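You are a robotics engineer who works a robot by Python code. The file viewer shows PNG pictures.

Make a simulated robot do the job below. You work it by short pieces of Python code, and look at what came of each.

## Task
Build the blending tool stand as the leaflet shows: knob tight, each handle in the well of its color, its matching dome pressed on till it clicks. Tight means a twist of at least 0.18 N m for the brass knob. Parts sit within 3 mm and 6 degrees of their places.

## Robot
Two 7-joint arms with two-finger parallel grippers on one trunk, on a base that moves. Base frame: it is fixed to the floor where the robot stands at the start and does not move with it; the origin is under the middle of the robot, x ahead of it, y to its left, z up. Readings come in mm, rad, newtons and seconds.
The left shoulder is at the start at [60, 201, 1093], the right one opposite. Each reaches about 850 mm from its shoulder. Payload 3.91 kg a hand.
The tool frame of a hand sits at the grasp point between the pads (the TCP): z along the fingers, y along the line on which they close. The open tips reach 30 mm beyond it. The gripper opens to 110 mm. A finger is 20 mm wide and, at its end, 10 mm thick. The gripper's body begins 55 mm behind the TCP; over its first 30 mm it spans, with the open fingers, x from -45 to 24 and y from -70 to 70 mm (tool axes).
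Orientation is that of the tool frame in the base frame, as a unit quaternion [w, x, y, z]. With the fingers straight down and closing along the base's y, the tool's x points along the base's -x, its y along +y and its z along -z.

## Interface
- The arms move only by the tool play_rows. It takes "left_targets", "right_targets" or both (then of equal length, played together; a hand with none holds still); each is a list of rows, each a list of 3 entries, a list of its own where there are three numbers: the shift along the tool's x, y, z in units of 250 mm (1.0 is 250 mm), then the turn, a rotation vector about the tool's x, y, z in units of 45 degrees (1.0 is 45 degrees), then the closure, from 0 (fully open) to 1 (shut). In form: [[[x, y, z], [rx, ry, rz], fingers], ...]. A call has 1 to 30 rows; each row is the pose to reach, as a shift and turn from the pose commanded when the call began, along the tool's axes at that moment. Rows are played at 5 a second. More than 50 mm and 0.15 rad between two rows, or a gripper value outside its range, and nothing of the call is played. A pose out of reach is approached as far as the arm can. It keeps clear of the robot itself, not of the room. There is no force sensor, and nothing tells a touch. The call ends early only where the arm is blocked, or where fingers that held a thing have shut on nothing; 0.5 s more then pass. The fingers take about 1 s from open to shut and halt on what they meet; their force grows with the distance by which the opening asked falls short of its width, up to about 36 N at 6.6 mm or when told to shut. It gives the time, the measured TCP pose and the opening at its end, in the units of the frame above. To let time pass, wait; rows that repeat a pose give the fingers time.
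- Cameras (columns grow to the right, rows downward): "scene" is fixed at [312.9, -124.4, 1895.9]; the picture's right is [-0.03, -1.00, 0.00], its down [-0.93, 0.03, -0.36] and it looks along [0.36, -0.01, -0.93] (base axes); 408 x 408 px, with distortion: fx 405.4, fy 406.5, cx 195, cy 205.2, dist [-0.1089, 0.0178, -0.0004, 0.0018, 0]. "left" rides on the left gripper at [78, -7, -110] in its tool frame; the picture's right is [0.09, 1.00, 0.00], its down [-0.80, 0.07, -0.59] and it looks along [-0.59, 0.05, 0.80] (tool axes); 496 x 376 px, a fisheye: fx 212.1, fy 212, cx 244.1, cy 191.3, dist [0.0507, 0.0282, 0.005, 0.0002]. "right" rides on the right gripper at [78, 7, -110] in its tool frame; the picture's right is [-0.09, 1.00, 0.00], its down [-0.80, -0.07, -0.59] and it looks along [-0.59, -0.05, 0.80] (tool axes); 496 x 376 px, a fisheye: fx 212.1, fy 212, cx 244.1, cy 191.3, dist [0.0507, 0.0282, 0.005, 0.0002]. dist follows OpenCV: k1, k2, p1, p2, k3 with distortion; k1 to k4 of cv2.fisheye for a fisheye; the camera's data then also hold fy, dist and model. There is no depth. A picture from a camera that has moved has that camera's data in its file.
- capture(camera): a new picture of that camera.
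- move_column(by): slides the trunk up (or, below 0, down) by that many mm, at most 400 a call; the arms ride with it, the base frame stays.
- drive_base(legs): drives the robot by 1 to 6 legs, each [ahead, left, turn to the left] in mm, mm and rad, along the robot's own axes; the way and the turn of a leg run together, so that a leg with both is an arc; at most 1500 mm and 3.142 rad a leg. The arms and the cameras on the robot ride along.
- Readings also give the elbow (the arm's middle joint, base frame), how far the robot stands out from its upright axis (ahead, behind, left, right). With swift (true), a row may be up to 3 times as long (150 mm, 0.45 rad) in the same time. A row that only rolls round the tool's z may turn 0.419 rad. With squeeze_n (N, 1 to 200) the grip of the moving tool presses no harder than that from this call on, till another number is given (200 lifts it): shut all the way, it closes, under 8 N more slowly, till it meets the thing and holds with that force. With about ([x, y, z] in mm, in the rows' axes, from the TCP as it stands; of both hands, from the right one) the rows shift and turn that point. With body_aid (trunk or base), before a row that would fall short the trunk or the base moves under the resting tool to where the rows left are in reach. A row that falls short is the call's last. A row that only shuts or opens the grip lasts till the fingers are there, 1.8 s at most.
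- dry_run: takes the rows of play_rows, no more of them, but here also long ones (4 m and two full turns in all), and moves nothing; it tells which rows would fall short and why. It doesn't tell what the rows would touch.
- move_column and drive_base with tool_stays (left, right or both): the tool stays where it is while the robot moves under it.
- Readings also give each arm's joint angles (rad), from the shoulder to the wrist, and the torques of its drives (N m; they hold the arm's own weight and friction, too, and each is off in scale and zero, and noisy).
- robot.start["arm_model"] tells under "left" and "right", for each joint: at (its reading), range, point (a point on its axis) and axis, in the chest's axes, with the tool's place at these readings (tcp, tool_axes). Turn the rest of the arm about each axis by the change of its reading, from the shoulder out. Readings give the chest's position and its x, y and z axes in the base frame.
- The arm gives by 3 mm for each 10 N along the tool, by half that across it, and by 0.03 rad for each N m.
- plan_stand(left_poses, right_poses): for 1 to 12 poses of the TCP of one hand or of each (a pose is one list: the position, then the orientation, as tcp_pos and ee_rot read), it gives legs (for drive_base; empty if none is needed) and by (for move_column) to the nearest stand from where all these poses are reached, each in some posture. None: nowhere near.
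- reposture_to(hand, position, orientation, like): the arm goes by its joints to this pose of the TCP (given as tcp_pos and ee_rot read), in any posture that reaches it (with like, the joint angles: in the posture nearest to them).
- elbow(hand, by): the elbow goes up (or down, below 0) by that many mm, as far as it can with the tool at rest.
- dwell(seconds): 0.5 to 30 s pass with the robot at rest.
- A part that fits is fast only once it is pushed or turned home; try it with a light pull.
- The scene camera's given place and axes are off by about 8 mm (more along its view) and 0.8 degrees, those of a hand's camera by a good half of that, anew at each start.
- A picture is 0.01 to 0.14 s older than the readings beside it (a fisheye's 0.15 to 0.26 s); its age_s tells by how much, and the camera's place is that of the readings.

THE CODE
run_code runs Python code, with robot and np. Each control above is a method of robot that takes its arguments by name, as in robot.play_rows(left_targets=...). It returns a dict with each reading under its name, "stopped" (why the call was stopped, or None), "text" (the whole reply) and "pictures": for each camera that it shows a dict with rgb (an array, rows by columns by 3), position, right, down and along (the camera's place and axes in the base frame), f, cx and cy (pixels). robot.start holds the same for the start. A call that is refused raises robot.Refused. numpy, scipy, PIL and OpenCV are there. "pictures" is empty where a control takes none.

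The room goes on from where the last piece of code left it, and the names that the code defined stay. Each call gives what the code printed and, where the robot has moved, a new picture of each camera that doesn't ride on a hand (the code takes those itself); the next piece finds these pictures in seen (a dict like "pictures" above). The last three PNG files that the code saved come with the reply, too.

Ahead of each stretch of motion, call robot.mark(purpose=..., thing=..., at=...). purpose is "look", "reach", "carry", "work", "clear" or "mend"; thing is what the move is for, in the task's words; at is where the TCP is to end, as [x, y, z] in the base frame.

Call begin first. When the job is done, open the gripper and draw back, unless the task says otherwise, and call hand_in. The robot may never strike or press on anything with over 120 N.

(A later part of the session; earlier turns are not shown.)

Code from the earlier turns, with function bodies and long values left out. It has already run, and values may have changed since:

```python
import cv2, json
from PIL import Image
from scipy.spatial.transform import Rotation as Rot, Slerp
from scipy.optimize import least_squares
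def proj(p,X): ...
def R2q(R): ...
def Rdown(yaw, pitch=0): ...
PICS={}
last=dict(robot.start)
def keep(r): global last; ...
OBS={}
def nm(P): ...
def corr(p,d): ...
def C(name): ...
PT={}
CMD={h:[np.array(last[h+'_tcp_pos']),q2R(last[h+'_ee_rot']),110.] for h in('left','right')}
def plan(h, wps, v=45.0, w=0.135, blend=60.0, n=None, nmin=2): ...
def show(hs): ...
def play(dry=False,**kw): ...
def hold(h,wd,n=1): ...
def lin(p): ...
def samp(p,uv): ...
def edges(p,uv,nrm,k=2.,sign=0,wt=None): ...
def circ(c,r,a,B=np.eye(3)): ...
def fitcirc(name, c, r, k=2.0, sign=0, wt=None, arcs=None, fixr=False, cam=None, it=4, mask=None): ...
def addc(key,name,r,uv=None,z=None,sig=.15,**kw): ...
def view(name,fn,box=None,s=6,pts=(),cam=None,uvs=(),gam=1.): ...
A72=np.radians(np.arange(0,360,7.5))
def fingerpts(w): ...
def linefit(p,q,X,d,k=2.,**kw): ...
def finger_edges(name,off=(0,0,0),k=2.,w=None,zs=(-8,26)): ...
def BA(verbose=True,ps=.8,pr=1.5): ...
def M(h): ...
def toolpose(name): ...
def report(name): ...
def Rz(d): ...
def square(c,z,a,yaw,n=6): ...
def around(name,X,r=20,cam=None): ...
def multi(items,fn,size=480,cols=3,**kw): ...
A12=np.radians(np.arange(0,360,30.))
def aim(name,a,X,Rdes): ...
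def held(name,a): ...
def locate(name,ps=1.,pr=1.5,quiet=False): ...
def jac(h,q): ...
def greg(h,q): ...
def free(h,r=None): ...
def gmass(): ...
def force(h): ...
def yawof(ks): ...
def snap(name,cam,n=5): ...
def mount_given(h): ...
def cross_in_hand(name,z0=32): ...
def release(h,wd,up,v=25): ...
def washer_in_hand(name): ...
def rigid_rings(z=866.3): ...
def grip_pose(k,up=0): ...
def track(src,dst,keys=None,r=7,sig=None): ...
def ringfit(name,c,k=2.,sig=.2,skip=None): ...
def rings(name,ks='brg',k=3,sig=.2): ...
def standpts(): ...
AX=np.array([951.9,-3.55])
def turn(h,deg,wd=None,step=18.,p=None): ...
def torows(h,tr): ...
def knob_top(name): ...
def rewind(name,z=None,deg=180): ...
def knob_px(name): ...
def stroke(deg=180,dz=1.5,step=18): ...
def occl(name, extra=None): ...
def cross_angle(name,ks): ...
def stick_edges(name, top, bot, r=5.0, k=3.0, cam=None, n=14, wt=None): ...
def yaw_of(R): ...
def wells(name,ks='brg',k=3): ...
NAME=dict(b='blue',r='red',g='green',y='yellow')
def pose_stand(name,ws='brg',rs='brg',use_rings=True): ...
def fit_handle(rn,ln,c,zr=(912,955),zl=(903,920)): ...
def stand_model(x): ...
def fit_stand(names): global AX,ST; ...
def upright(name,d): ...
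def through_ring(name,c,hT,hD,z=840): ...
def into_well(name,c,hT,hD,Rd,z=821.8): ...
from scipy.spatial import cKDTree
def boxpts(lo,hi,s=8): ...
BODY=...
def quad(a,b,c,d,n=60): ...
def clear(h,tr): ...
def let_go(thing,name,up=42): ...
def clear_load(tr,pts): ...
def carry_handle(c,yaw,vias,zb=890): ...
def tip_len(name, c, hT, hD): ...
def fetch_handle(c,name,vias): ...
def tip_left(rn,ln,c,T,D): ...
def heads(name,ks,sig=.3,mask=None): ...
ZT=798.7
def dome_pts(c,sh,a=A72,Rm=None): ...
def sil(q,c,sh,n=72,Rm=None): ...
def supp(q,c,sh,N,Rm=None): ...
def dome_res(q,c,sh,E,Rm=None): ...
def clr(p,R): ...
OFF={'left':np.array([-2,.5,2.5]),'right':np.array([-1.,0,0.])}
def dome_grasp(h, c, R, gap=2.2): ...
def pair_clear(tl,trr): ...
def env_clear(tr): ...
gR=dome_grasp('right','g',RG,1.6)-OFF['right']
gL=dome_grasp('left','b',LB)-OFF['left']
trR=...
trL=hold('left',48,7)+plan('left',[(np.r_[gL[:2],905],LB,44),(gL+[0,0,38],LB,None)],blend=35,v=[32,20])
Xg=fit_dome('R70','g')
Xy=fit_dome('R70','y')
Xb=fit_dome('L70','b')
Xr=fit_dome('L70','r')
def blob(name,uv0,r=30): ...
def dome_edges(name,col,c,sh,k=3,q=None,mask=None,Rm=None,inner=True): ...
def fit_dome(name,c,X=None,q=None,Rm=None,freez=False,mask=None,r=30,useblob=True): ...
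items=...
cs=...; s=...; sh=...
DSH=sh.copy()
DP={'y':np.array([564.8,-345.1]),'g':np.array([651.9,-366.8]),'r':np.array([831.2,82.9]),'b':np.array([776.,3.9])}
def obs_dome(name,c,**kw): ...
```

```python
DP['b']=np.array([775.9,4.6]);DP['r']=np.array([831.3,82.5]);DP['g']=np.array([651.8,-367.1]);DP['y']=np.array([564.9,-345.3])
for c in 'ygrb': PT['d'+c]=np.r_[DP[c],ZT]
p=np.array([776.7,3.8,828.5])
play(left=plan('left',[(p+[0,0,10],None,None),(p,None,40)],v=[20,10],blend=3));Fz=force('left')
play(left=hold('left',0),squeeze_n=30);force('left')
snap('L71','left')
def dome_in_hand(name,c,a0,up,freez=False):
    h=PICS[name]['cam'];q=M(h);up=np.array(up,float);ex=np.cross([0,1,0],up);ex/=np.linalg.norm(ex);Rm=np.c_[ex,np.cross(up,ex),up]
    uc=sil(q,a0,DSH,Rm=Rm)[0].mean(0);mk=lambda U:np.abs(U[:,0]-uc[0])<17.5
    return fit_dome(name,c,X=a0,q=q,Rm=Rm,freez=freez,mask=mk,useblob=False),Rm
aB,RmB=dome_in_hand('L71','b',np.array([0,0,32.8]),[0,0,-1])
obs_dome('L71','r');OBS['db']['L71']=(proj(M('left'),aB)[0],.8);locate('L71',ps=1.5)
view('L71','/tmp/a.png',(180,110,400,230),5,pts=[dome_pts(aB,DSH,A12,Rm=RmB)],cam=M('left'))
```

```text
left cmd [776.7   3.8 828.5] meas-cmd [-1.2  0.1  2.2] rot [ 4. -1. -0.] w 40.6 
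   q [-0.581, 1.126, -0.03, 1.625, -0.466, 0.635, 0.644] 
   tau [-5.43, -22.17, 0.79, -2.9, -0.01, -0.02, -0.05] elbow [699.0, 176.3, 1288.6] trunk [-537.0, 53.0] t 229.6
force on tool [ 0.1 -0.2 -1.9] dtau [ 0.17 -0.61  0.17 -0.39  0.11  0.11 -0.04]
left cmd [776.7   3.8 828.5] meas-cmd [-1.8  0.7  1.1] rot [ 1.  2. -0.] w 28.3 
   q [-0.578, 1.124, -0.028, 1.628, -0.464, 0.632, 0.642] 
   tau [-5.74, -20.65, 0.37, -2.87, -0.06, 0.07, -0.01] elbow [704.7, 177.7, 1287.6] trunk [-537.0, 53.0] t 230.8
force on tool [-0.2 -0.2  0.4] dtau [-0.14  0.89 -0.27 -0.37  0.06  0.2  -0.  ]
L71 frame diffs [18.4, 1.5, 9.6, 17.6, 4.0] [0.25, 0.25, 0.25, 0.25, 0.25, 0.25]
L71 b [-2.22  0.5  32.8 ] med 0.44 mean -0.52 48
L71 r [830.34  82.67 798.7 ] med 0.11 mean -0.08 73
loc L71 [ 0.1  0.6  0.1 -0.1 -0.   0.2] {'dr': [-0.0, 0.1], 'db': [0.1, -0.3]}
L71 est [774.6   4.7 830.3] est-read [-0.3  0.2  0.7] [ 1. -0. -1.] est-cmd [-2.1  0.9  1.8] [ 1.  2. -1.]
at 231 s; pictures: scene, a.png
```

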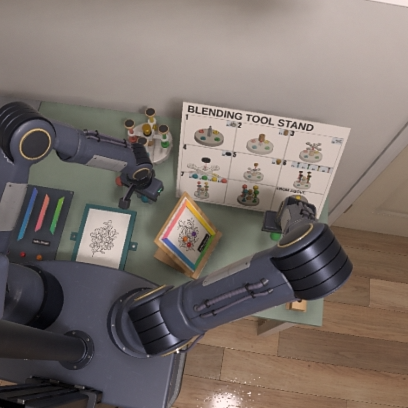

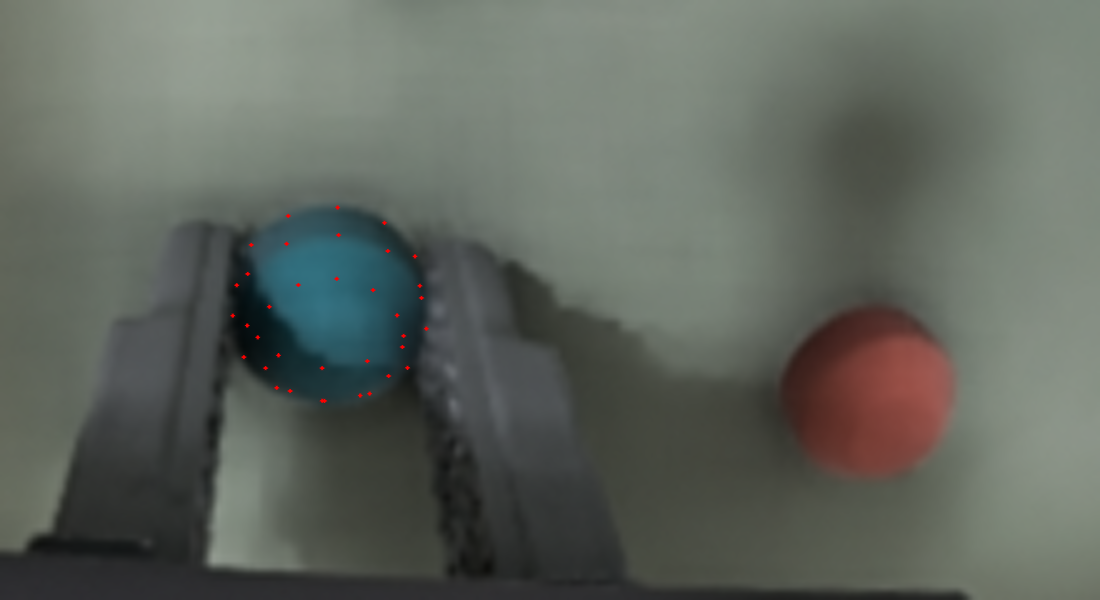

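```python
aB=np.array([-1.6,.4,31.7]);LP=Rdown(-11,0);p0=CMD['left'][0].copy()
pc=PT['tb']-LP@aB-OFF['left'];print(pc)
tr=plan('left',[(p0+[0,0,30],None,None),(np.r_[p0[:2]+[12,3],pc[2]+42],Rdown(-24,0),None),(pc+[0,0,42],LP,None),(pc+[0,0,12],LP,None)],blend=[10,60,22],v=[22,40,35,16])
print(env_clear(tr),clear_load(tr[:-4],dome_pts(aB,DSH,A12,Rm=RmB)),[t[0].round().tolist() for t in tr])
robot.mark(purpose='carry',thing='blue dome',at=pc.round().tolist())
play(left=tr);keep(robot.dwell(seconds=.5));free('left');snap('L72','left')
view('L72','/tmp/a.png',(130,70,400,230),4,pts=[circ(PT['t'+c],13.3,A12) for c in 'bgr']+[circ(PT['wb'],12.5,A12),circ(PT['rb'],12.1,A12),circ(PT['wr'],12.5,A12),circ(PT['wg'],12.5,A12)])
view('L72','/tmp/b.png',(200,110,290,200),11,gam=.75)
```

```text
[902.713   5.66  942.5  ]
load clearance {'leaf': 72, 'easel': 140, 'stand': 23}
[ 32  56 112] 23 [[777.0, 4.0, 833.0], [777.0, 4.0, 848.0], [778.0, 4.0, 873.0], [782.0, 5.0, 909.0], [787.0, 6.0, 945.0], [806.0, 6.0, 973.0], [835.0, 6.0, 984.0], [867.0, 6.0, 984.0], [895.0, 6.0, 981.0], [902.0, 6.0, 969.0], [903.0, 6.0, 958.0], [903.0, 6.0, 954.0]]
left cmd [902.7   5.7 954.5] meas-cmd [-0.7 -0.5  1.4] rot [ 0.  0. -4.] w 28.3 
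   q [-0.482, 1.037, -0.024, 1.18, -0.326, 1.108, 0.637] 
   tau [-6.39, -24.05, 0.73, -4.4, -0.09, -0.14, -0.01] elbow [712.1, 216.0, 1299.8] trunk [-537.0, 53.0] t 233.4
L72 frame diffs [11.2, 9.4, 18.2, 20.4, 21.9] [0.234, 0.234, 0.234, 0.234, 0.234, 0.234]
at 234 s; pictures: scene, a.png, b.png
```

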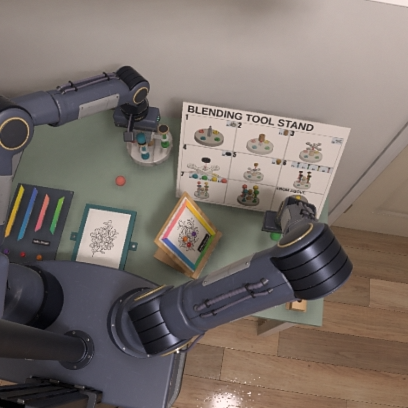

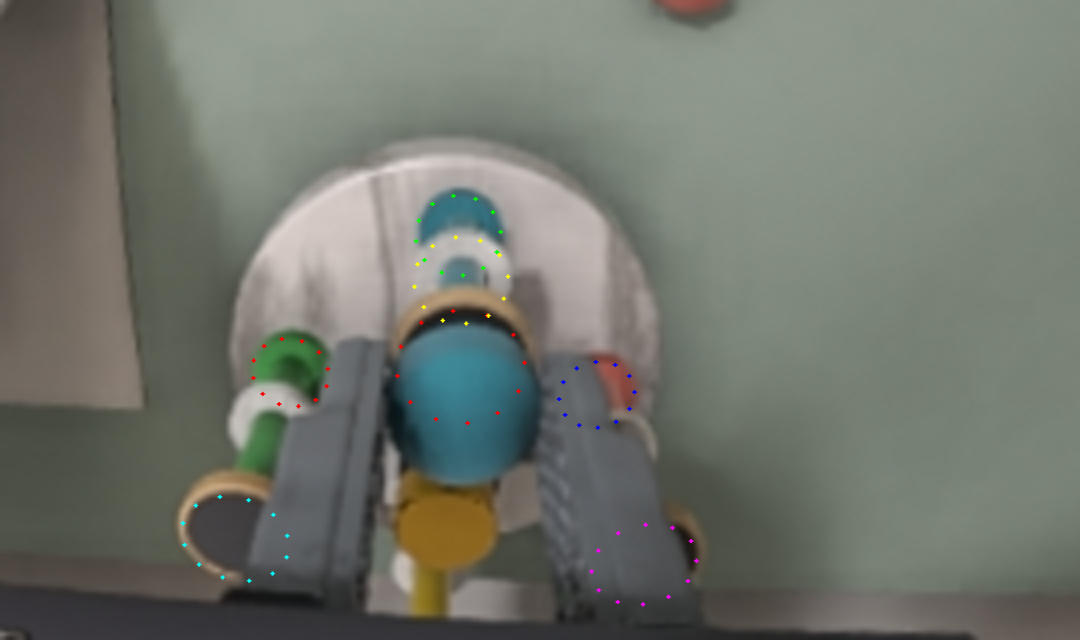

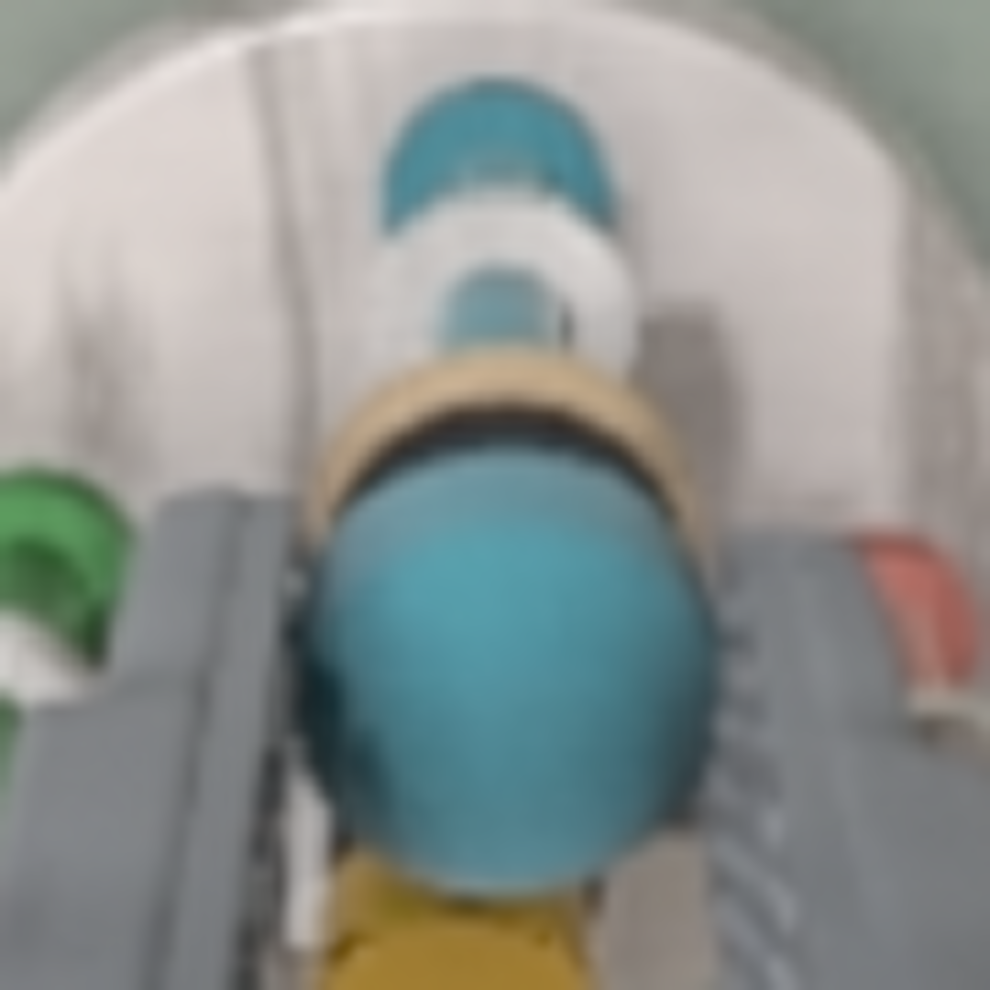

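```python
def dmask(name,a,Rm,pad=2.):
    mk=occl(name);m=M(PICS[name]['cam']);H=cv2.convexHull(proj(m,dome_pts(a,DSH,Rm=Rm)).astype(np.float32))
    return lambda uv:mk(uv,False)&np.array([cv2.pointPolygonTest(H,(float(u[0]),float(u[1])),True)<-pad for u in uv])&(uv[:,1]>3)
aB,RmB=dome_in_hand('L72','b',aB,[0,0,-1]);dome_in_hand('L72','b',aB,[0,0,-1],freez=True)
mk=dmask('L72',aB,RmB)
obs_dome('L72','r',r=20);wells('L72','bg');locate('L72',quiet=True);heads('L72','bg',mask=mk);locate('L72',ps=1.5)
print('dome bottom',held('L72',aB).round(2),'head',PT['tb'].round(2))
p,R=aim('L72',aB,PT['tb'],LP);print(p,p-CMD['left'][0],Rot.from_matrix(R@LP.T).as_rotvec()*1e3)
t,Rt=toolpose('L72')
view('L72','/tmp/b.png',(170,110,310,220),8,pts=[circ(PT['t'+c],13.3,A72[::3]) for c in 'bgr']+[dome_pts(aB,DSH,A12,Rm=RmB)@Rt.T+t,circ(PT['wb'],12.5,A12),circ(PT['wg'],12.5,A12)])
```

```text
L72 b [-1.53  0.88 31.7 ] med 0.57 mean -0.6 46
L72 b [ 1.19  0.25 26.53] med 0.12 mean -0.03 46
L72 r [831.03  82.59 798.7 ] med 0.19 mean 0.29 72
wb L72 [901.9   6.9 829.6] r 12.55 rms 0.3 39
wg L72 [940.1 -51.7 829.6] r 12.55 rms 0.24 27
L72 est [900.7   6.  957.2] est-read [-1.3  0.7  0.9] [ 3. -0.  2.] est-cmd [-2.   0.3  2.7] [ 3. -0. -2.]
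tb L72 [902.5   6.2 913.3] r 13.46 rms 0.1 25
tg L72 [941.2 -53.9 913.3] r 12.42 rms 0.1 21
loc L72 [-0.3  1.2 -1.  -0.3 -0.1 -1.2] {'wg': [-0.1, 0.2], 'wb': [-0.1, -0.1], 'tb': [-0.1, -0.3], 'tg': [0.5, 0.3], 'dr': [0.1, -0.1]}
L72 est [900.7   6.1 957.4] est-read [-1.3  0.8  1.1] [ 2. -0.  3.] est-cmd [-2.   0.5  2.9] [ 2. -0. -2.]
dome bottom [902.36   6.78 925.66] head [902.36   6.25 913.3 ]
[902.715   5.195 942.143] [  0.003  -0.465 -12.357] [-2.293  0.084  1.752]
at 234 s; pictures: b.png
```

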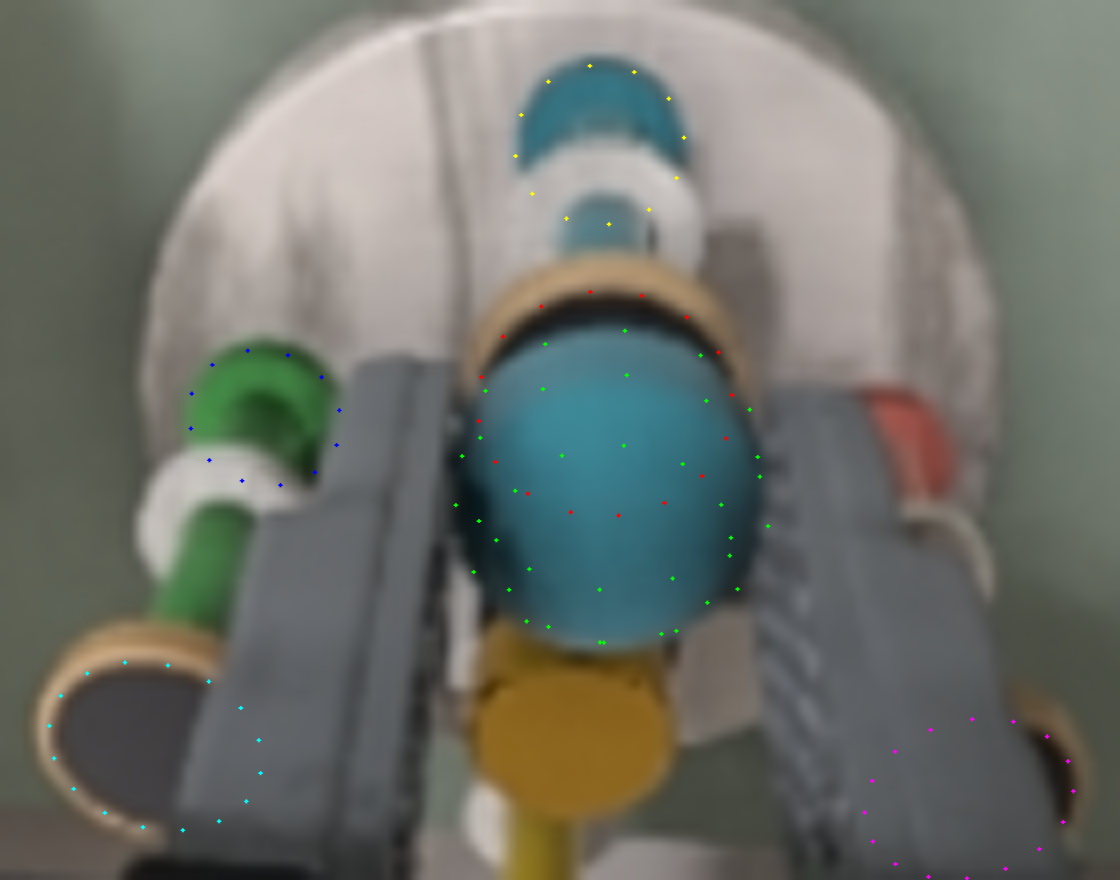

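```python
aB[1]=.5;pB,R=aim('L72',aB,PT['tb'],LP)
play(left=plan('left',[(pB+[0,0,4],R,None),(pB+[0,0,-1.5],R,None)],v=[8,4],blend=1));force('left');snap('L73','left')
view('L73','/tmp/b.png',(200,110,290,200),11,gam=.75)
```

```text
left cmd [902.8   5.6 940.6] meas-cmd [-1.1  0.9  3.6] rot [ 8. -5. -6.] w 28.3 
   q [-0.478, 1.058, -0.031, 1.183, -0.332, 1.086, 0.642] 
   tau [-7.13, -20.97, 0.92, -4.24, 0.31, -0.32, -0.04] elbow [715.1, 211.4, 1297.2] trunk [-537.0, 53.0] t 235.3
force on tool [-0.2  2.4  4. ] dtau [-0.63  2.8   0.19  0.26  0.37 -0.31  0.02]
L73 frame diffs [1.6, 23.1, 6.1, 1.9, 10.1] [0.237, 0.237, 0.237, 0.237, 0.237, 0.237]
at 235 s; pictures: scene, b.png
```

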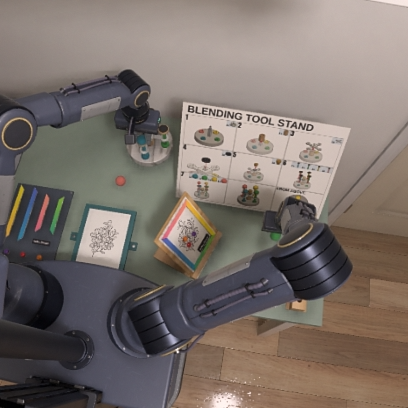

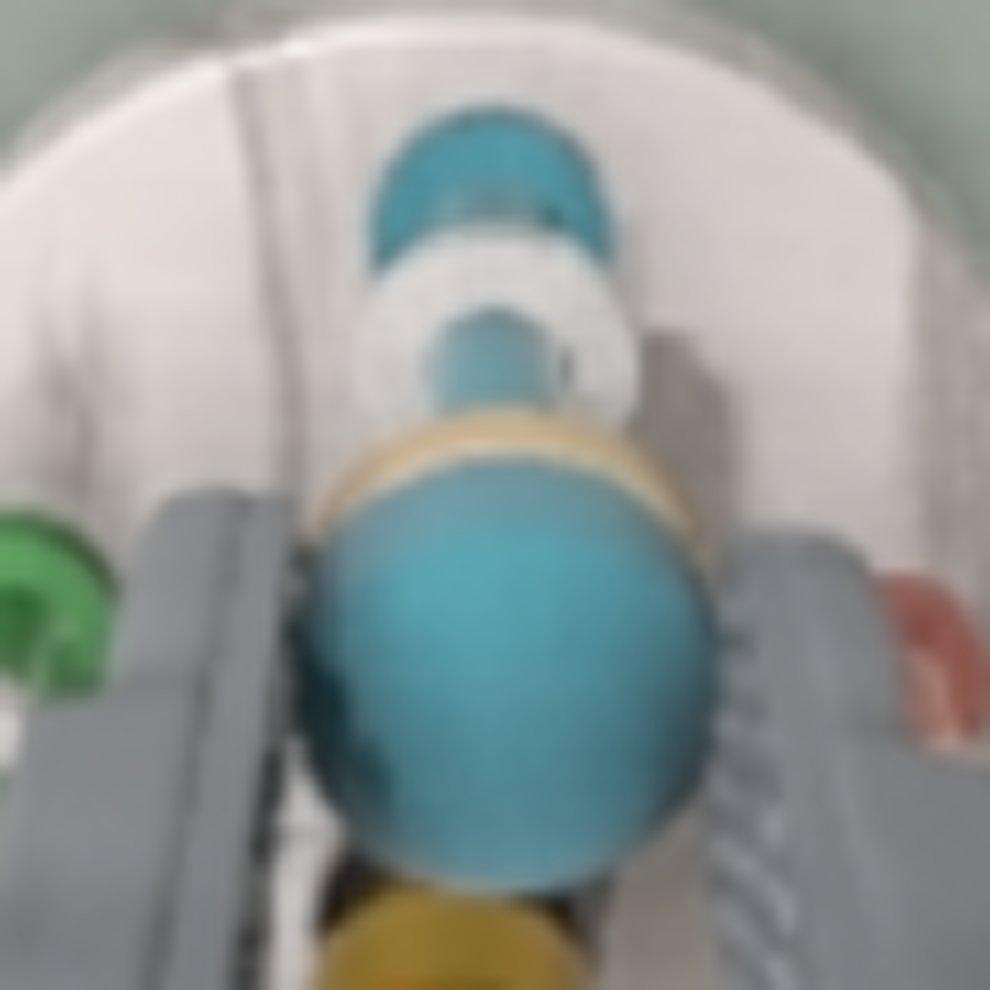

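```python
robot.mark(purpose='work',thing='blue dome',at=(pB+[0,0,0]).round().tolist())
play(left=plan('left',[(pB+[0,0,-7.5],None,None)],v=3));force('left');snap('L74','left')
def pair(ns,fn,box=(200,110,290,200),s=6,gam=.75):
    ims=[]
    for n in ns: view(n,'/tmp/_t.bmp',box,s,gam=gam);ims.append(np.array(Image.open('/tmp/_t.bmp')))
    Image.fromarray(np.hstack(ims)).save(fn)
pair(['L73','L74'],'/tmp/b.png',s=7)
```

```text
left cmd [902.8   5.6 934.6] meas-cmd [-0.3  0.7  8.4] rot [ 4. -6. -0.] w 28.3 
   q [-0.476, 1.058, -0.031, 1.185, -0.332, 1.077, 0.644] 
   tau [-4.21, -13.92, 0.54, -1.53, 0.59, -0.4, 0.08] elbow [712.8, 211.3, 1295.4] trunk [-537.0, 53.0] t 236.6
force on tool [-0.5  3.5 17. ] dtau [ 2.3   9.86 -0.2   2.97  0.65 -0.38  0.14]
L74 frame diffs [8.8, 10.2, 19.6, 4.5, 12.6] [0.25, 0.25, 0.25, 0.25, 0.25, 0.25]
at 237 s; pictures: scene, b.png
```

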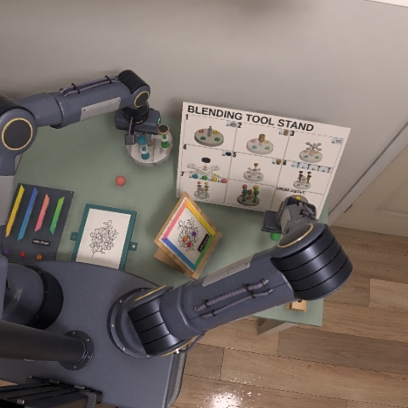

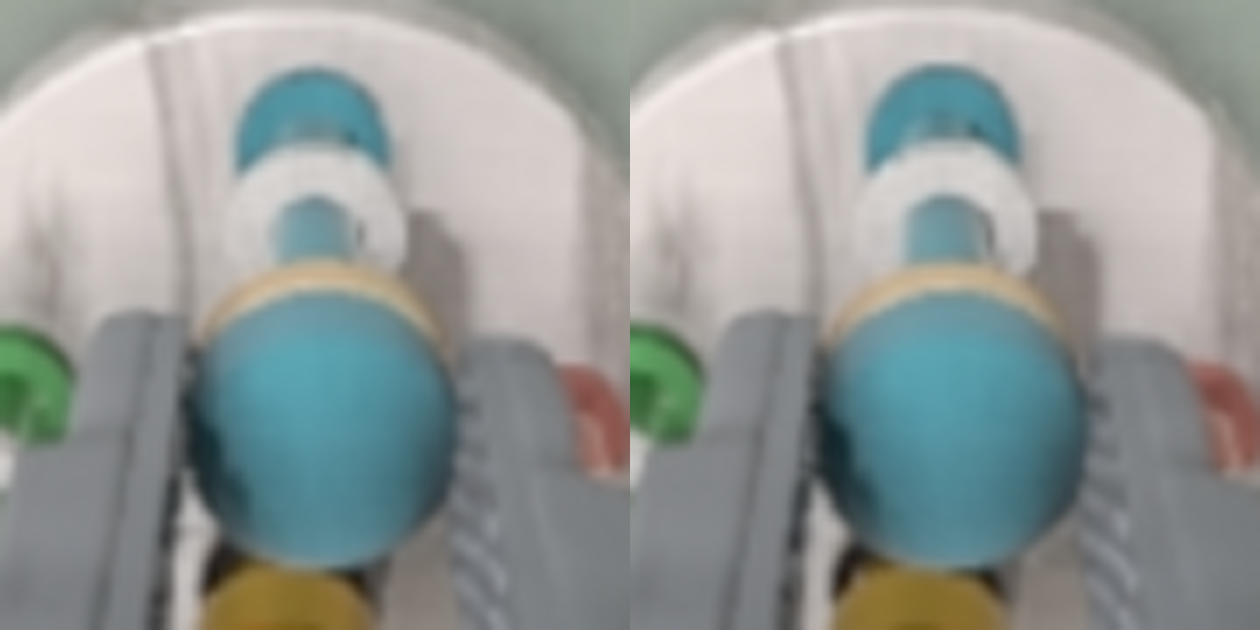

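```python
play(left=plan('left',[(pB+[0,0,-10.5],None,None)],v=3));force('left');snap('L75','left')
play(left=plan('left',[(pB+[0,0,4],None,None)],v=5));force('left');snap('L76','left')
pair(['L74','L75','L76'],'/tmp/b.png',box=(210,110,280,200),s=6)
def prof(n,x=246,y0=112,y1=162,w=3):
    a=PICS[n]['rgbf'][y0:y1,x-w:x+w+1].mean(1);from scipy.interpolate import CubicSpline;t=np.arange(0,len(a)-1,.05);g=np.linalg.norm(CubicSpline(np.arange(len(a)),a)(t,1),axis=1)
    from scipy.signal import find_peaks;i=find_peaks(g,height=12,distance=30)[0];print(n,(t[i]+y0).round(2))
for n in('L73','L74','L75','L76'): prof(n)
```

```text
left cmd [902.8   5.6 931.6] meas-cmd [-0.2  0.2 11. ] rot [ 2. -8.  2.] w 28.3 
   q [-0.476, 1.059, -0.031, 1.185, -0.328, 1.072, 0.648] 
   tau [-4.64, -11.19, 0.47, -0.21, 0.54, -0.32, -0.01] elbow [716.6, 209.6, 1292.4] trunk [-537.0, 53.0] t 237.7
force on tool [ 0.2  4.  21.3] dtau [ 1.87 12.6  -0.27  4.29  0.59 -0.29  0.05]
L75 frame diffs [13.3, 19.4, 25.4, 12.0, 20.5] [0.23, 0.23, 0.23, 0.23, 0.23, 0.23]
left cmd [902.8   5.6 946.1] meas-cmd [-1.7  1.4  0.9] rot [ 2. -0.  2.] w 28.3 
   q [-0.478, 1.045, -0.03, 1.189, -0.325, 1.089, 0.644] 
   tau [-7.23, -23.65, 0.8, -4.34, 0.17, -0.06, -0.02] elbow [710.4, 212.1, 1297.4] trunk [-537.0, 53.0] t 239.1
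force on tool [0.6 0.6 0. ] dtau [-0.75  0.03  0.05  0.19  0.22 -0.04  0.04]
L76 frame diffs [14.1, 11.2, 1.8, 11.2, 6.8] [0.226, 0.226, 0.226, 0.226, 0.226, 0.226]
L73 [113.4  119.4  131.3  137.7  146.65 149.4  150.95]
L74 [113.2  118.7  129.55 131.35 137.5  147.35 149.4  150.95]
L75 [113.   118.65 120.7  129.55 131.4  137.45 147.35 149.35 150.95]
L76 [113.4  119.25 125.6  127.7  129.5  131.15 137.4  147.4  150.85]
at 239 s; pictures: scene, b.png
```

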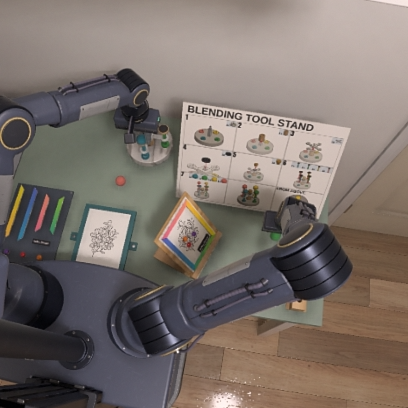

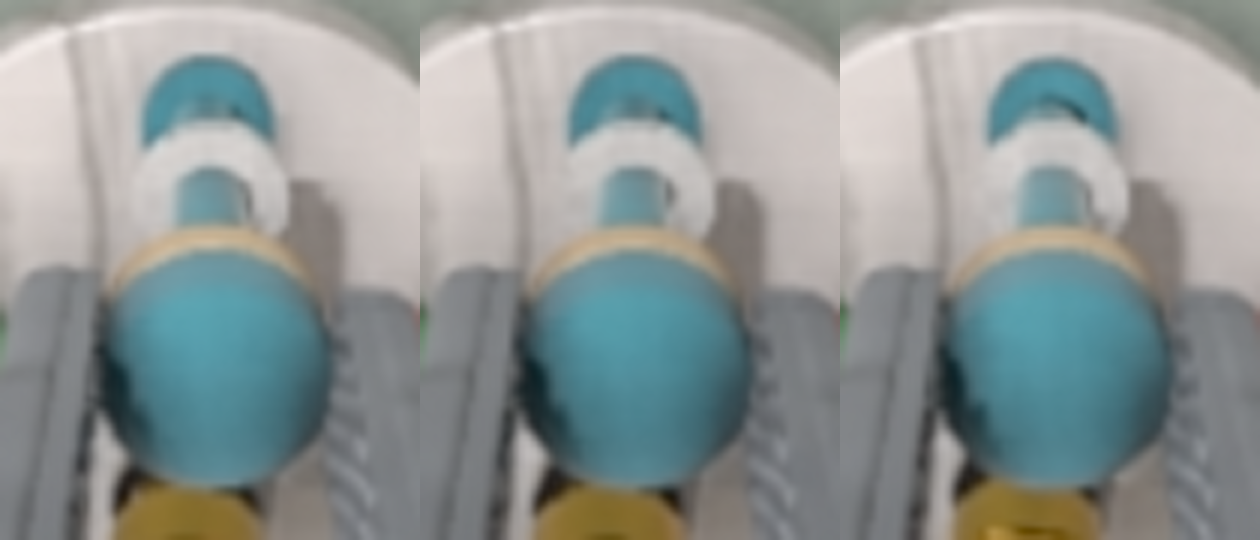

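```python
play(left=plan('left',[(pB+[0,0,-1.5],None,None)],v=4));force('left')
robot.mark(purpose='clear',thing='blue dome',at=(CMD['left'][0]+[0,0,35]).round().tolist())
play(left=release('left',44,[0,0,35],v=20));free('left');snap('L77','left')
view('L77','/tmp/a.png',(150,70,340,220),6,gam=.8)
```

```text
left cmd [902.8   5.6 940.6] meas-cmd [-2.1  2.   2.8] rot [ 2. -0.  2.] w 28.3 
   q [-0.475, 1.054, -0.031, 1.192, -0.325, 1.077, 0.646] 
   tau [-6.84, -23.2, 1.01, -4.45, 0.16, 0.01, -0.06] elbow [713.8, 211.4, 1295.4] trunk [-537.0, 53.0] t 240.2
force on tool [0.6 0.6 0.3] dtau [-0.35  0.53  0.26  0.03  0.21  0.03 -0.  ]
left cmd [902.8   5.6 975.6] meas-cmd [-1.7  0.8  1.4] rot [ 4. -0.  2.] w 44.4 
   q [-0.494, 1.007, -0.026, 1.162, -0.314, 1.157, 0.639] 
   tau [-6.98, -23.69, 0.61, -4.56, -0.02, -0.14, 0.02] elbow [704.7, 215.8, 1307.6] trunk [-537.0, 53.0] t 242.1
L77 frame diffs [11.7, 27.4, 6.0, 13.7, 12.1] [0.234, 0.234, 0.234, 0.234, 0.234, 0.234]
at 242 s; pictures: scene, a.png
```

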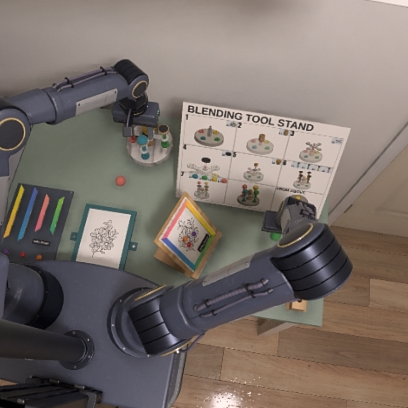

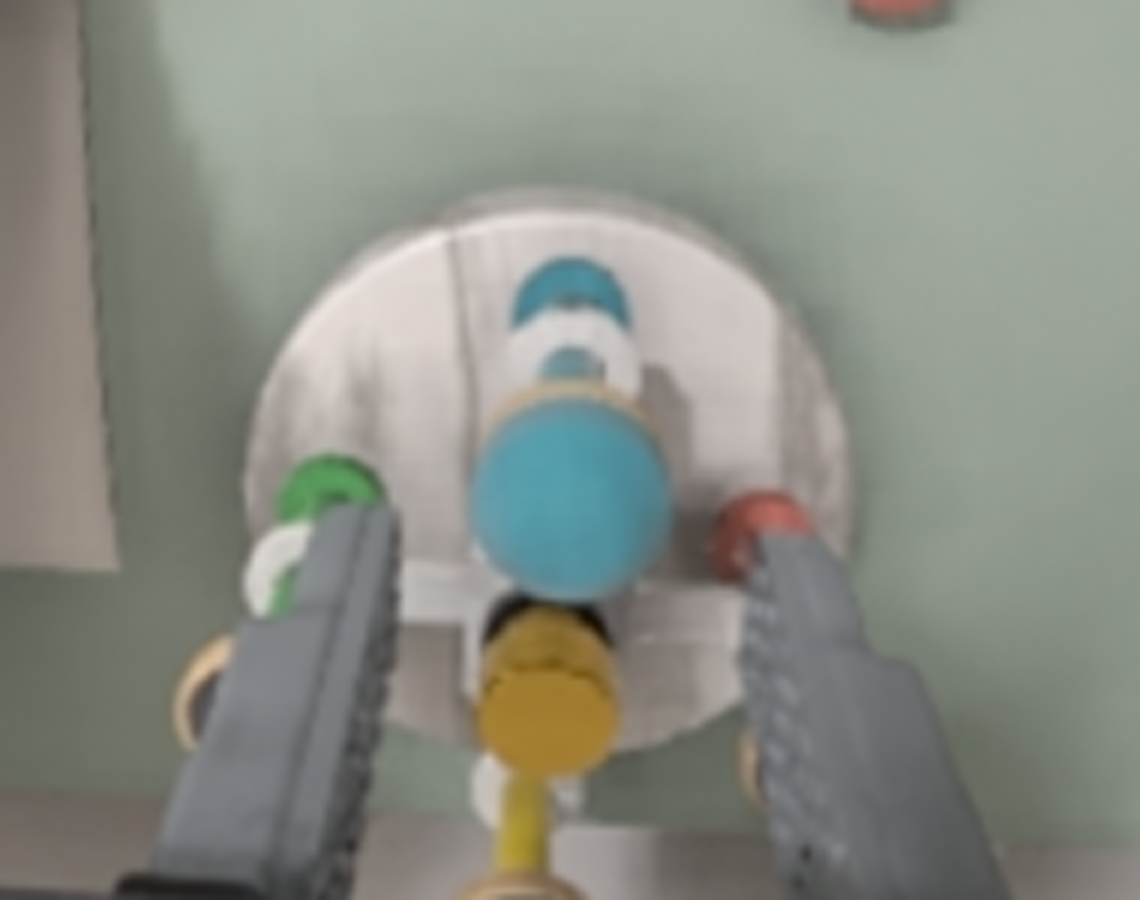

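```python
STAND=cKDTree(np.vstack([circ(np.r_[PT['w'+c][:2],z],r,A72[::2]) for c in 'bgyr' for z,r in((865,12),(885,6),(906,15),(914,15),(922,15),(931,8))]+[circ(np.r_[AX,z],r,A72) for z,r in((824,75),(800,75),(906,14))]))
def st_clear(tr): return round(float(STAND.query(np.vstack([BODY@R.T+p for p,R,_ in tr]))[0].min()))
for yaw in(-60,-45,-35,-25,-11,10):
    R=Rdown(yaw,0);g=dome_grasp('left','r',R);print(yaw,st_clear([(g+[0,0,z],R,0) for z in(0,20,40,80)]),clr(g,R),clr(PT['tr']+[0,0,32],R))
```

```text
-60 40 [100, 142, 160] [76, 217, 25]
-45 44 [88, 147, 167] [72, 213, 32]
-35 42 [85, 153, 175] [74, 212, 40]
-25 37 [86, 151, 186] [81, 214, 50]
-11 25 [95, 148, 196] [84, 215, 61]
10 1 [92, 139, 179] [78, 195, 43]
at 242 s; pictures: none, as the robot has not moved
```

```python
LR=Rdown(-25,0);OFF['left']=np.array([-2,.6,2.]);gL=dome_grasp('left','r',LR,1.8)-OFF['left'];p0=CMD['left'][0].copy();print(gL)
tr=plan('left',[(np.r_[gL[:2],p0[2]+4],LR,None),(gL+[0,0,36],LR,None)],blend=55,v=[32,28])
print(env_clear(tr),st_clear(tr[2:]),st_clear(tr[:2]))
robot.mark(purpose='reach',thing='red dome',at=gL.round().tolist())
play(left=tr);keep(robot.dwell(seconds=.5));free('left');snap('L78','left')
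obs_dome('L78','r');locate('L78',ps=1.5)
view('L78','/tmp/a.png',(60,60,400,230),3.5,pts=[dome_pts(PT['dr'],DSH,A12),circ(PT['wb'],12.5,A12),circ(PT['wr'],12.5,A12),circ(PT['rb'],12.1,A12)])
```

```text
[833.3  81.9 829.3]
[ 37 146 118] 35 15
left cmd [833.3  81.9 865.3] meas-cmd [-0.5  1.9  3.2] rot [ 2. -0.  1.] w 44.4 
   q [-0.393, 0.955, -0.035, 1.676, -0.473, 0.698, 0.522] 
   tau [-5.99, -20.91, 0.67, -2.84, -0.05, -0.11, -0.01] elbow [717.7, 248.6, 1313.4] trunk [-537.0, 53.0] t 244.4
L78 frame diffs [5.7, 3.7, 4.5, 16.5, 1.8] [0.236, 0.236, 0.236, 0.236, 0.236, 0.236]
L78 r [831.06  82.19 798.7 ] med 0.24 mean -0.08 73
loc L78 [ 0.3  0.1  0.  -0.   0.1  0. ] {'dr': [0.0, 0.0]}
L78 est [831.2  83.6 869.1] est-read [-1.3 -0.2  0.4] [0. 0. 1.] est-cmd [-2.1  1.7  3.8] [ 2. -0.  1.]
at 245 s; pictures: scene, a.png
```

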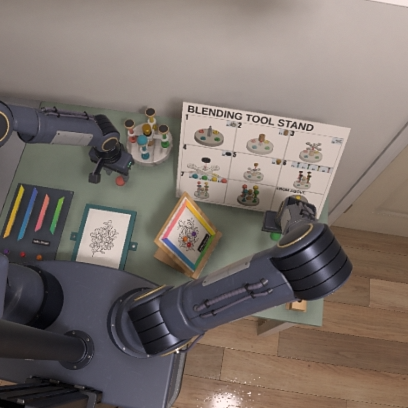

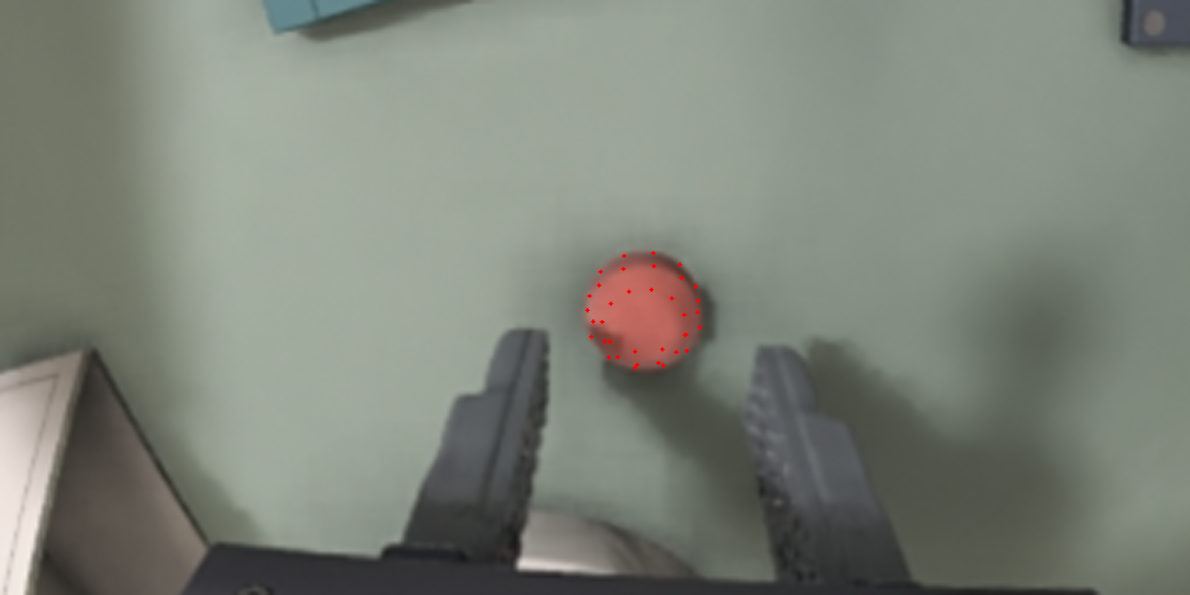

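```python
p=np.r_[DP['r']-[-2.0,1.5],828.9]
play(left=plan('left',[(p+[0,0,10],None,None),(p,None,40)],v=[20,10],blend=3)+[(p,LR,0)],squeeze_n=30);force('left')
snap('L79','left');aRd,RmB=dome_in_hand('L79','r',np.array([-.8,0,32]),[0,0,-1])
assert 26<last['left_gripper_width']<31 and np.abs(aRd[:2]).max()<3.5
aRd[1]=.4;p0=CMD['left'][0].copy();OFF['left']=np.array([-2,.6,2.7]);pc=PT['tr']-LP@aRd-OFF['left'];print(pc)
tr=plan('left',[(p0+[0,0,30],None,None),(np.r_[p0[:2]+[12,3],pc[2]+45],Rdown(-21,0),None),(pc+[0,0,45],LP,None),(pc+[0,0,12],LP,None)],blend=[10,60,22],v=[22,40,35,16])
print(env_clear(tr),st_clear(tr[:-3]),clear_load(tr[:-4],dome_pts(aRd,DSH,A12,Rm=RmB)));assert st_clear(tr[:-3])>18
robot.mark(purpose='carry',thing='red dome',at=pc.round().tolist())
play(left=tr);keep(robot.dwell(seconds=.5));free('left');snap('L80','left')
aRd,RmB=dome_in_hand('L80','r',aRd,[0,0,-1]);t,Rt=toolpose('L80')
view('L80','/tmp/a.png',(120,50,340,230),5,pts=[circ(PT['t'+c],13.3,A12) for c in 'gyr']+[circ(PT['wb'],12.5,A12),circ(PT['wr'],12.5,A12),dome_pts(aRd,DSH,A12,Rm=RmB)@Rt.T+t])
```

```text
left cmd [833.3  81.  828.9] meas-cmd [-1.5  1.8  1.3] rot [-1. -4. -1.] w 28.3 
   q [-0.387, 1.044, -0.061, 1.662, -0.492, 0.616, 0.539] 
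   tau [-5.49, -21.32, 1.21, -2.96, 0.05, 0.09, -0.07] elbow [726.7, 236.3, 1293.2] trunk [-537.0, 53.0] t 247.4
force on tool [ 0.3  0.2 -1.5] dtau [ 0.26 -0.31  0.5  -0.37  0.08  0.11 -0.01]
L79 frame diffs [3.0, 12.5, 4.0, 9.4, 16.7] [0.219, 0.219, 0.219, 0.219, 0.219, 0.219]
L79 r [ 0.36  0.15 32.  ] med 0.22 mean -0.27 45
[964.379  44.389 942.6  ]
load clearance {'leaf': 154, 'easel': 228, 'stand': 26}
[ 83 148  59] 22 26
left cmd [964.4  44.4 954.6] meas-cmd [-1.6  0.8  2.5] rot [ 2. -0. -6.] w 28.3 
   q [-0.368, 1.089, -0.033, 0.998, -0.323, 1.196, 0.489] 
   tau [-7.19, -25.6, 0.53, -4.75, -0.08, -0.09, 0.02] elbow [736.3, 231.4, 1276.1] trunk [-537.0, 53.0] t 250.2
L80 frame diffs [11.6, 13.2, 1.5, 7.0, 3.1] [0.236, 0.236, 0.236, 0.236, 0.236, 0.236]
L80 r [ 0.34  0.37 32.  ] med 0.36 mean -0.4 48
at 251 s; pictures: scene, a.png
```

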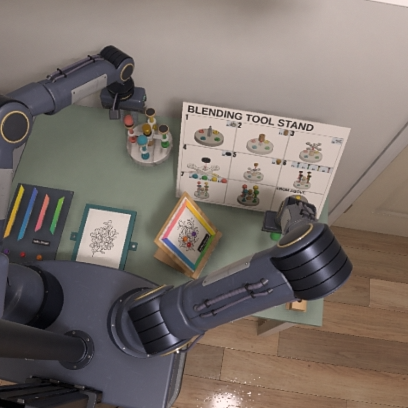

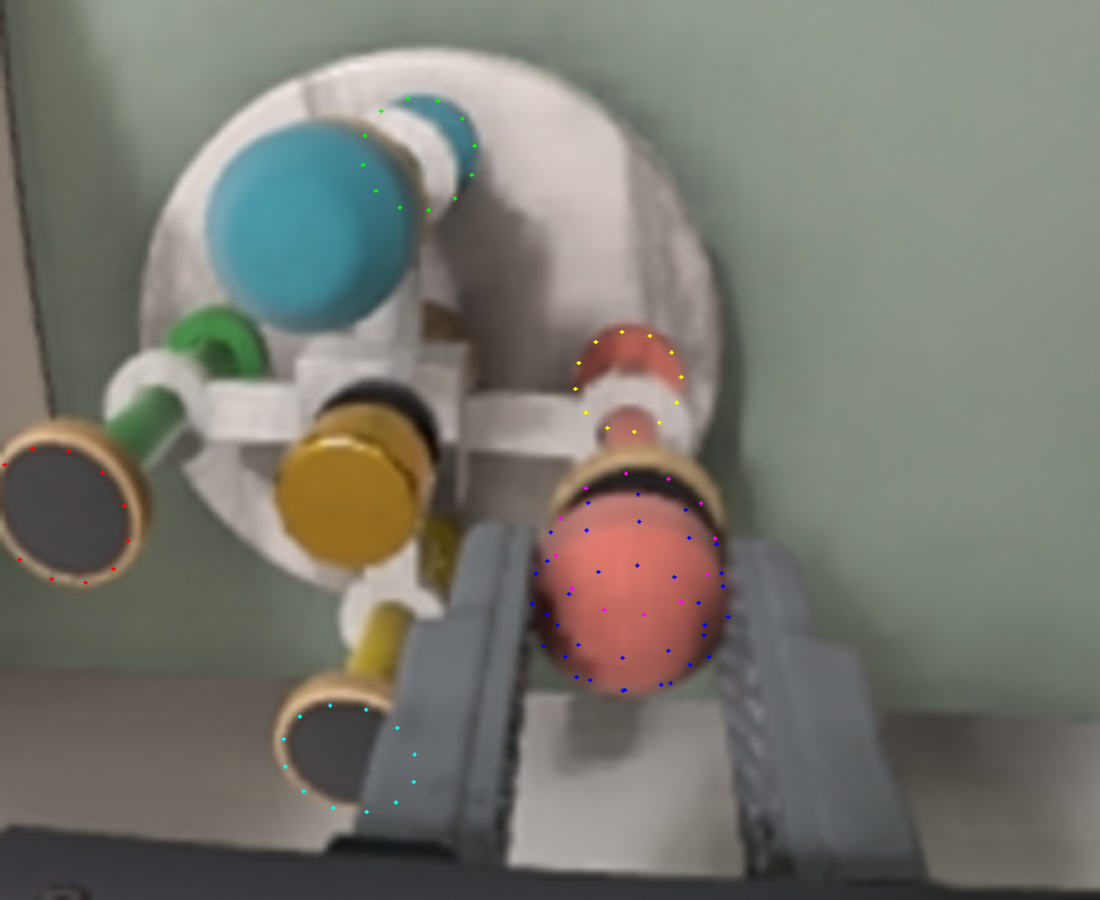

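```python
mk=dmask('L80',aRd,RmB)
wells('L80','rg');heads('L80','gy',mask=mk);locate('L80',quiet=True);heads('L80','gy',mask=mk);addc('tr','L80',13.3,sign=1,k=2.5,sig=.3,mask=mk,fixr=True);locate('L80',ps=1.5)
ch,_,rms,e=fitcirc('L80',PT['tr'],13.3,sign=1,k=2,mask=mk,fixr=True);print(ch,rms,len(e))
print('dome bottom',held('L80',aRd).round(2),'head',PT['tr'].round(2))
pRd,R=aim('L80',aRd,(PT['tr']+ch)/2,LP);print(pRd,pRd-CMD['left'][0],Rot.from_matrix(R@LP.T).as_rotvec()*1e3)
```

```text
wr L80 [960.9  45.6 829.6] r 12.55 rms 0.27 39
wg L80 [941.1 -52.6 829.6] r 12.55 rms 0.2 33
tg L80 [940.9 -52.1 913.3] r 13.04 rms 0.12 72
ty L80 [998.8 -14.1 913.3] r 12.63 rms 0.08 22
L80 est [962.5  44.  958.4] est-read [-0.2 -1.1  0.9] [0. 1. 3.] est-cmd [-1.9 -0.4  3.8] [ 2.  1. -5.]
tg L80 [941.9 -53.1 913.3] r 13.16 rms 0.12 72
ty L80 [1000.4  -14.8  913.3] r 12.75 rms 0.08 22
tr L80 [962.2  45.8 913.3] r 13.3 rms 0.15 26
loc L80 [-0.2  1.2 -0.7  0.2  0.2 -0.1] {'wr': [-0.2, -0.0], 'wg': [0.3, -0.3], 'tg': [-0.2, 0.1], 'ty': [0.4, 0.4], 'tr': [-0.2, -0.0]}
L80 est [962.5  43.8 958.3] est-read [-0.2 -1.3  0.8] [1. 1. 3.] est-cmd [-1.8 -0.6  3.7] [ 3.  1. -5.]
[962.158  45.602 913.3  ] 0.15369364737567687 26
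dome bottom [962.25  44.3  926.3 ] head [962.11  45.45 913.3 ]
[964.228  45.696 941.597] [ -0.151   1.307 -13.003] [-2.612 -1.149  4.876]
at 251 s; pictures: none, as the robot has not moved
```

```python
def press_dome(h,c,p,R,n0):
    L=h[0].upper();ns=[L+str(n0+i) for i in range(3)]
    play(**{h:plan(h,[(p+[0,0,4],R,None),(p+[0,0,-1.2],R,None)],v=[8,4],blend=1)});F=force(h);snap(ns[0],h)
    assert F[2]<14
    robot.mark(purpose='work',thing=NAME[c]+' dome',at=p.round().tolist())
    play(**{h:plan(h,[(p+[0,0,-10.5],None,None)],v=4)});force(h);snap(ns[1],h)
    play(**{h:plan(h,[(p+[0,0,4],None,None)],v=5)});force(h);snap(ns[2],h)
    pair(ns,'/tmp/b.png',box=(210,110,280,200) if h=='left' else (205,105,275,195),s=6)
    for n in ns: prof(n,x=246 if h=='left' else 239,y0=105)
press_dome('left','r',pRd,R,81)
```

```text
left cmd [964.2  45.7 940.4] meas-cmd [-1.9  1.7  2.7] rot [ 3.  1. -3.] w 28.3 
   q [-0.36, 1.101, -0.037, 1.016, -0.323, 1.164, 0.494] 
   tau [-6.35, -21.56, 0.88, -4.18, 0.17, -0.22, -0.08] elbow [735.5, 230.0, 1274.3] trunk [-537.0, 53.0] t 251.9
force on tool [-0.7  1.5  5.3] dtau [ 0.97  3.4   0.27  0.65  0.19 -0.2  -0.06]
L81 frame diffs [7.8, 9.0, 4.9, 6.6, 16.9] [0.239, 0.239, 0.239, 0.239, 0.239, 0.239]
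left cmd [964.2  45.7 931.1] meas-cmd [-2.1  0.9 12.4] rot [ 2. -5. -1.] w 28.3 
   q [-0.36, 1.105, -0.038, 1.011, -0.325, 1.161, 0.496] 
   tau [-3.75, -8.21, 0.05, -0.35, 0.36, -0.76, -0.03] elbow [737.4, 228.1, 1272.9] trunk [-537.0, 53.0] t 253.0
force on tool [-3.3  5.1 26.9] dtau [ 3.58 16.79 -0.55  4.49  0.38 -0.73 -0.01]
L82 frame diffs [19.7, 18.9, 15.0, 21.0, 26.0] [0.236, 0.236, 0.236, 0.236, 0.236, 0.236]
left cmd [964.2  45.7 945.6] meas-cmd [-1.3  0.8  1.5] rot [ 2. -3. -1.] w 28.3 
   q [-0.363, 1.089, -0.038, 1.026, -0.323, 1.161, 0.497] 
   tau [-7.34, -24.81, 1.14, -4.79, 0.09, 0.07, -0.08] elbow [738.5, 231.3, 1277.8] trunk [-537.0, 53.0] t 254.5
force on tool [ 0.8  0.3 -0.3] dtau [-0.05  0.06  0.53  0.06  0.11  0.1  -0.06]
L83 frame diffs [3.3, 7.4, 7.7, 2.5, 8.9] [0.249, 0.249, 0.249, 0.249, 0.249, 0.249]
L81 [117.65 119.8  124.55 129.4  136.15 145.3  148.65]
L82 [117.35 118.9  129.3  135.35 145.25 148.6 ]
L83 [117.3  118.85 129.15 135.3  145.3  148.6 ]
at 255 s; pictures: scene, b.png
```

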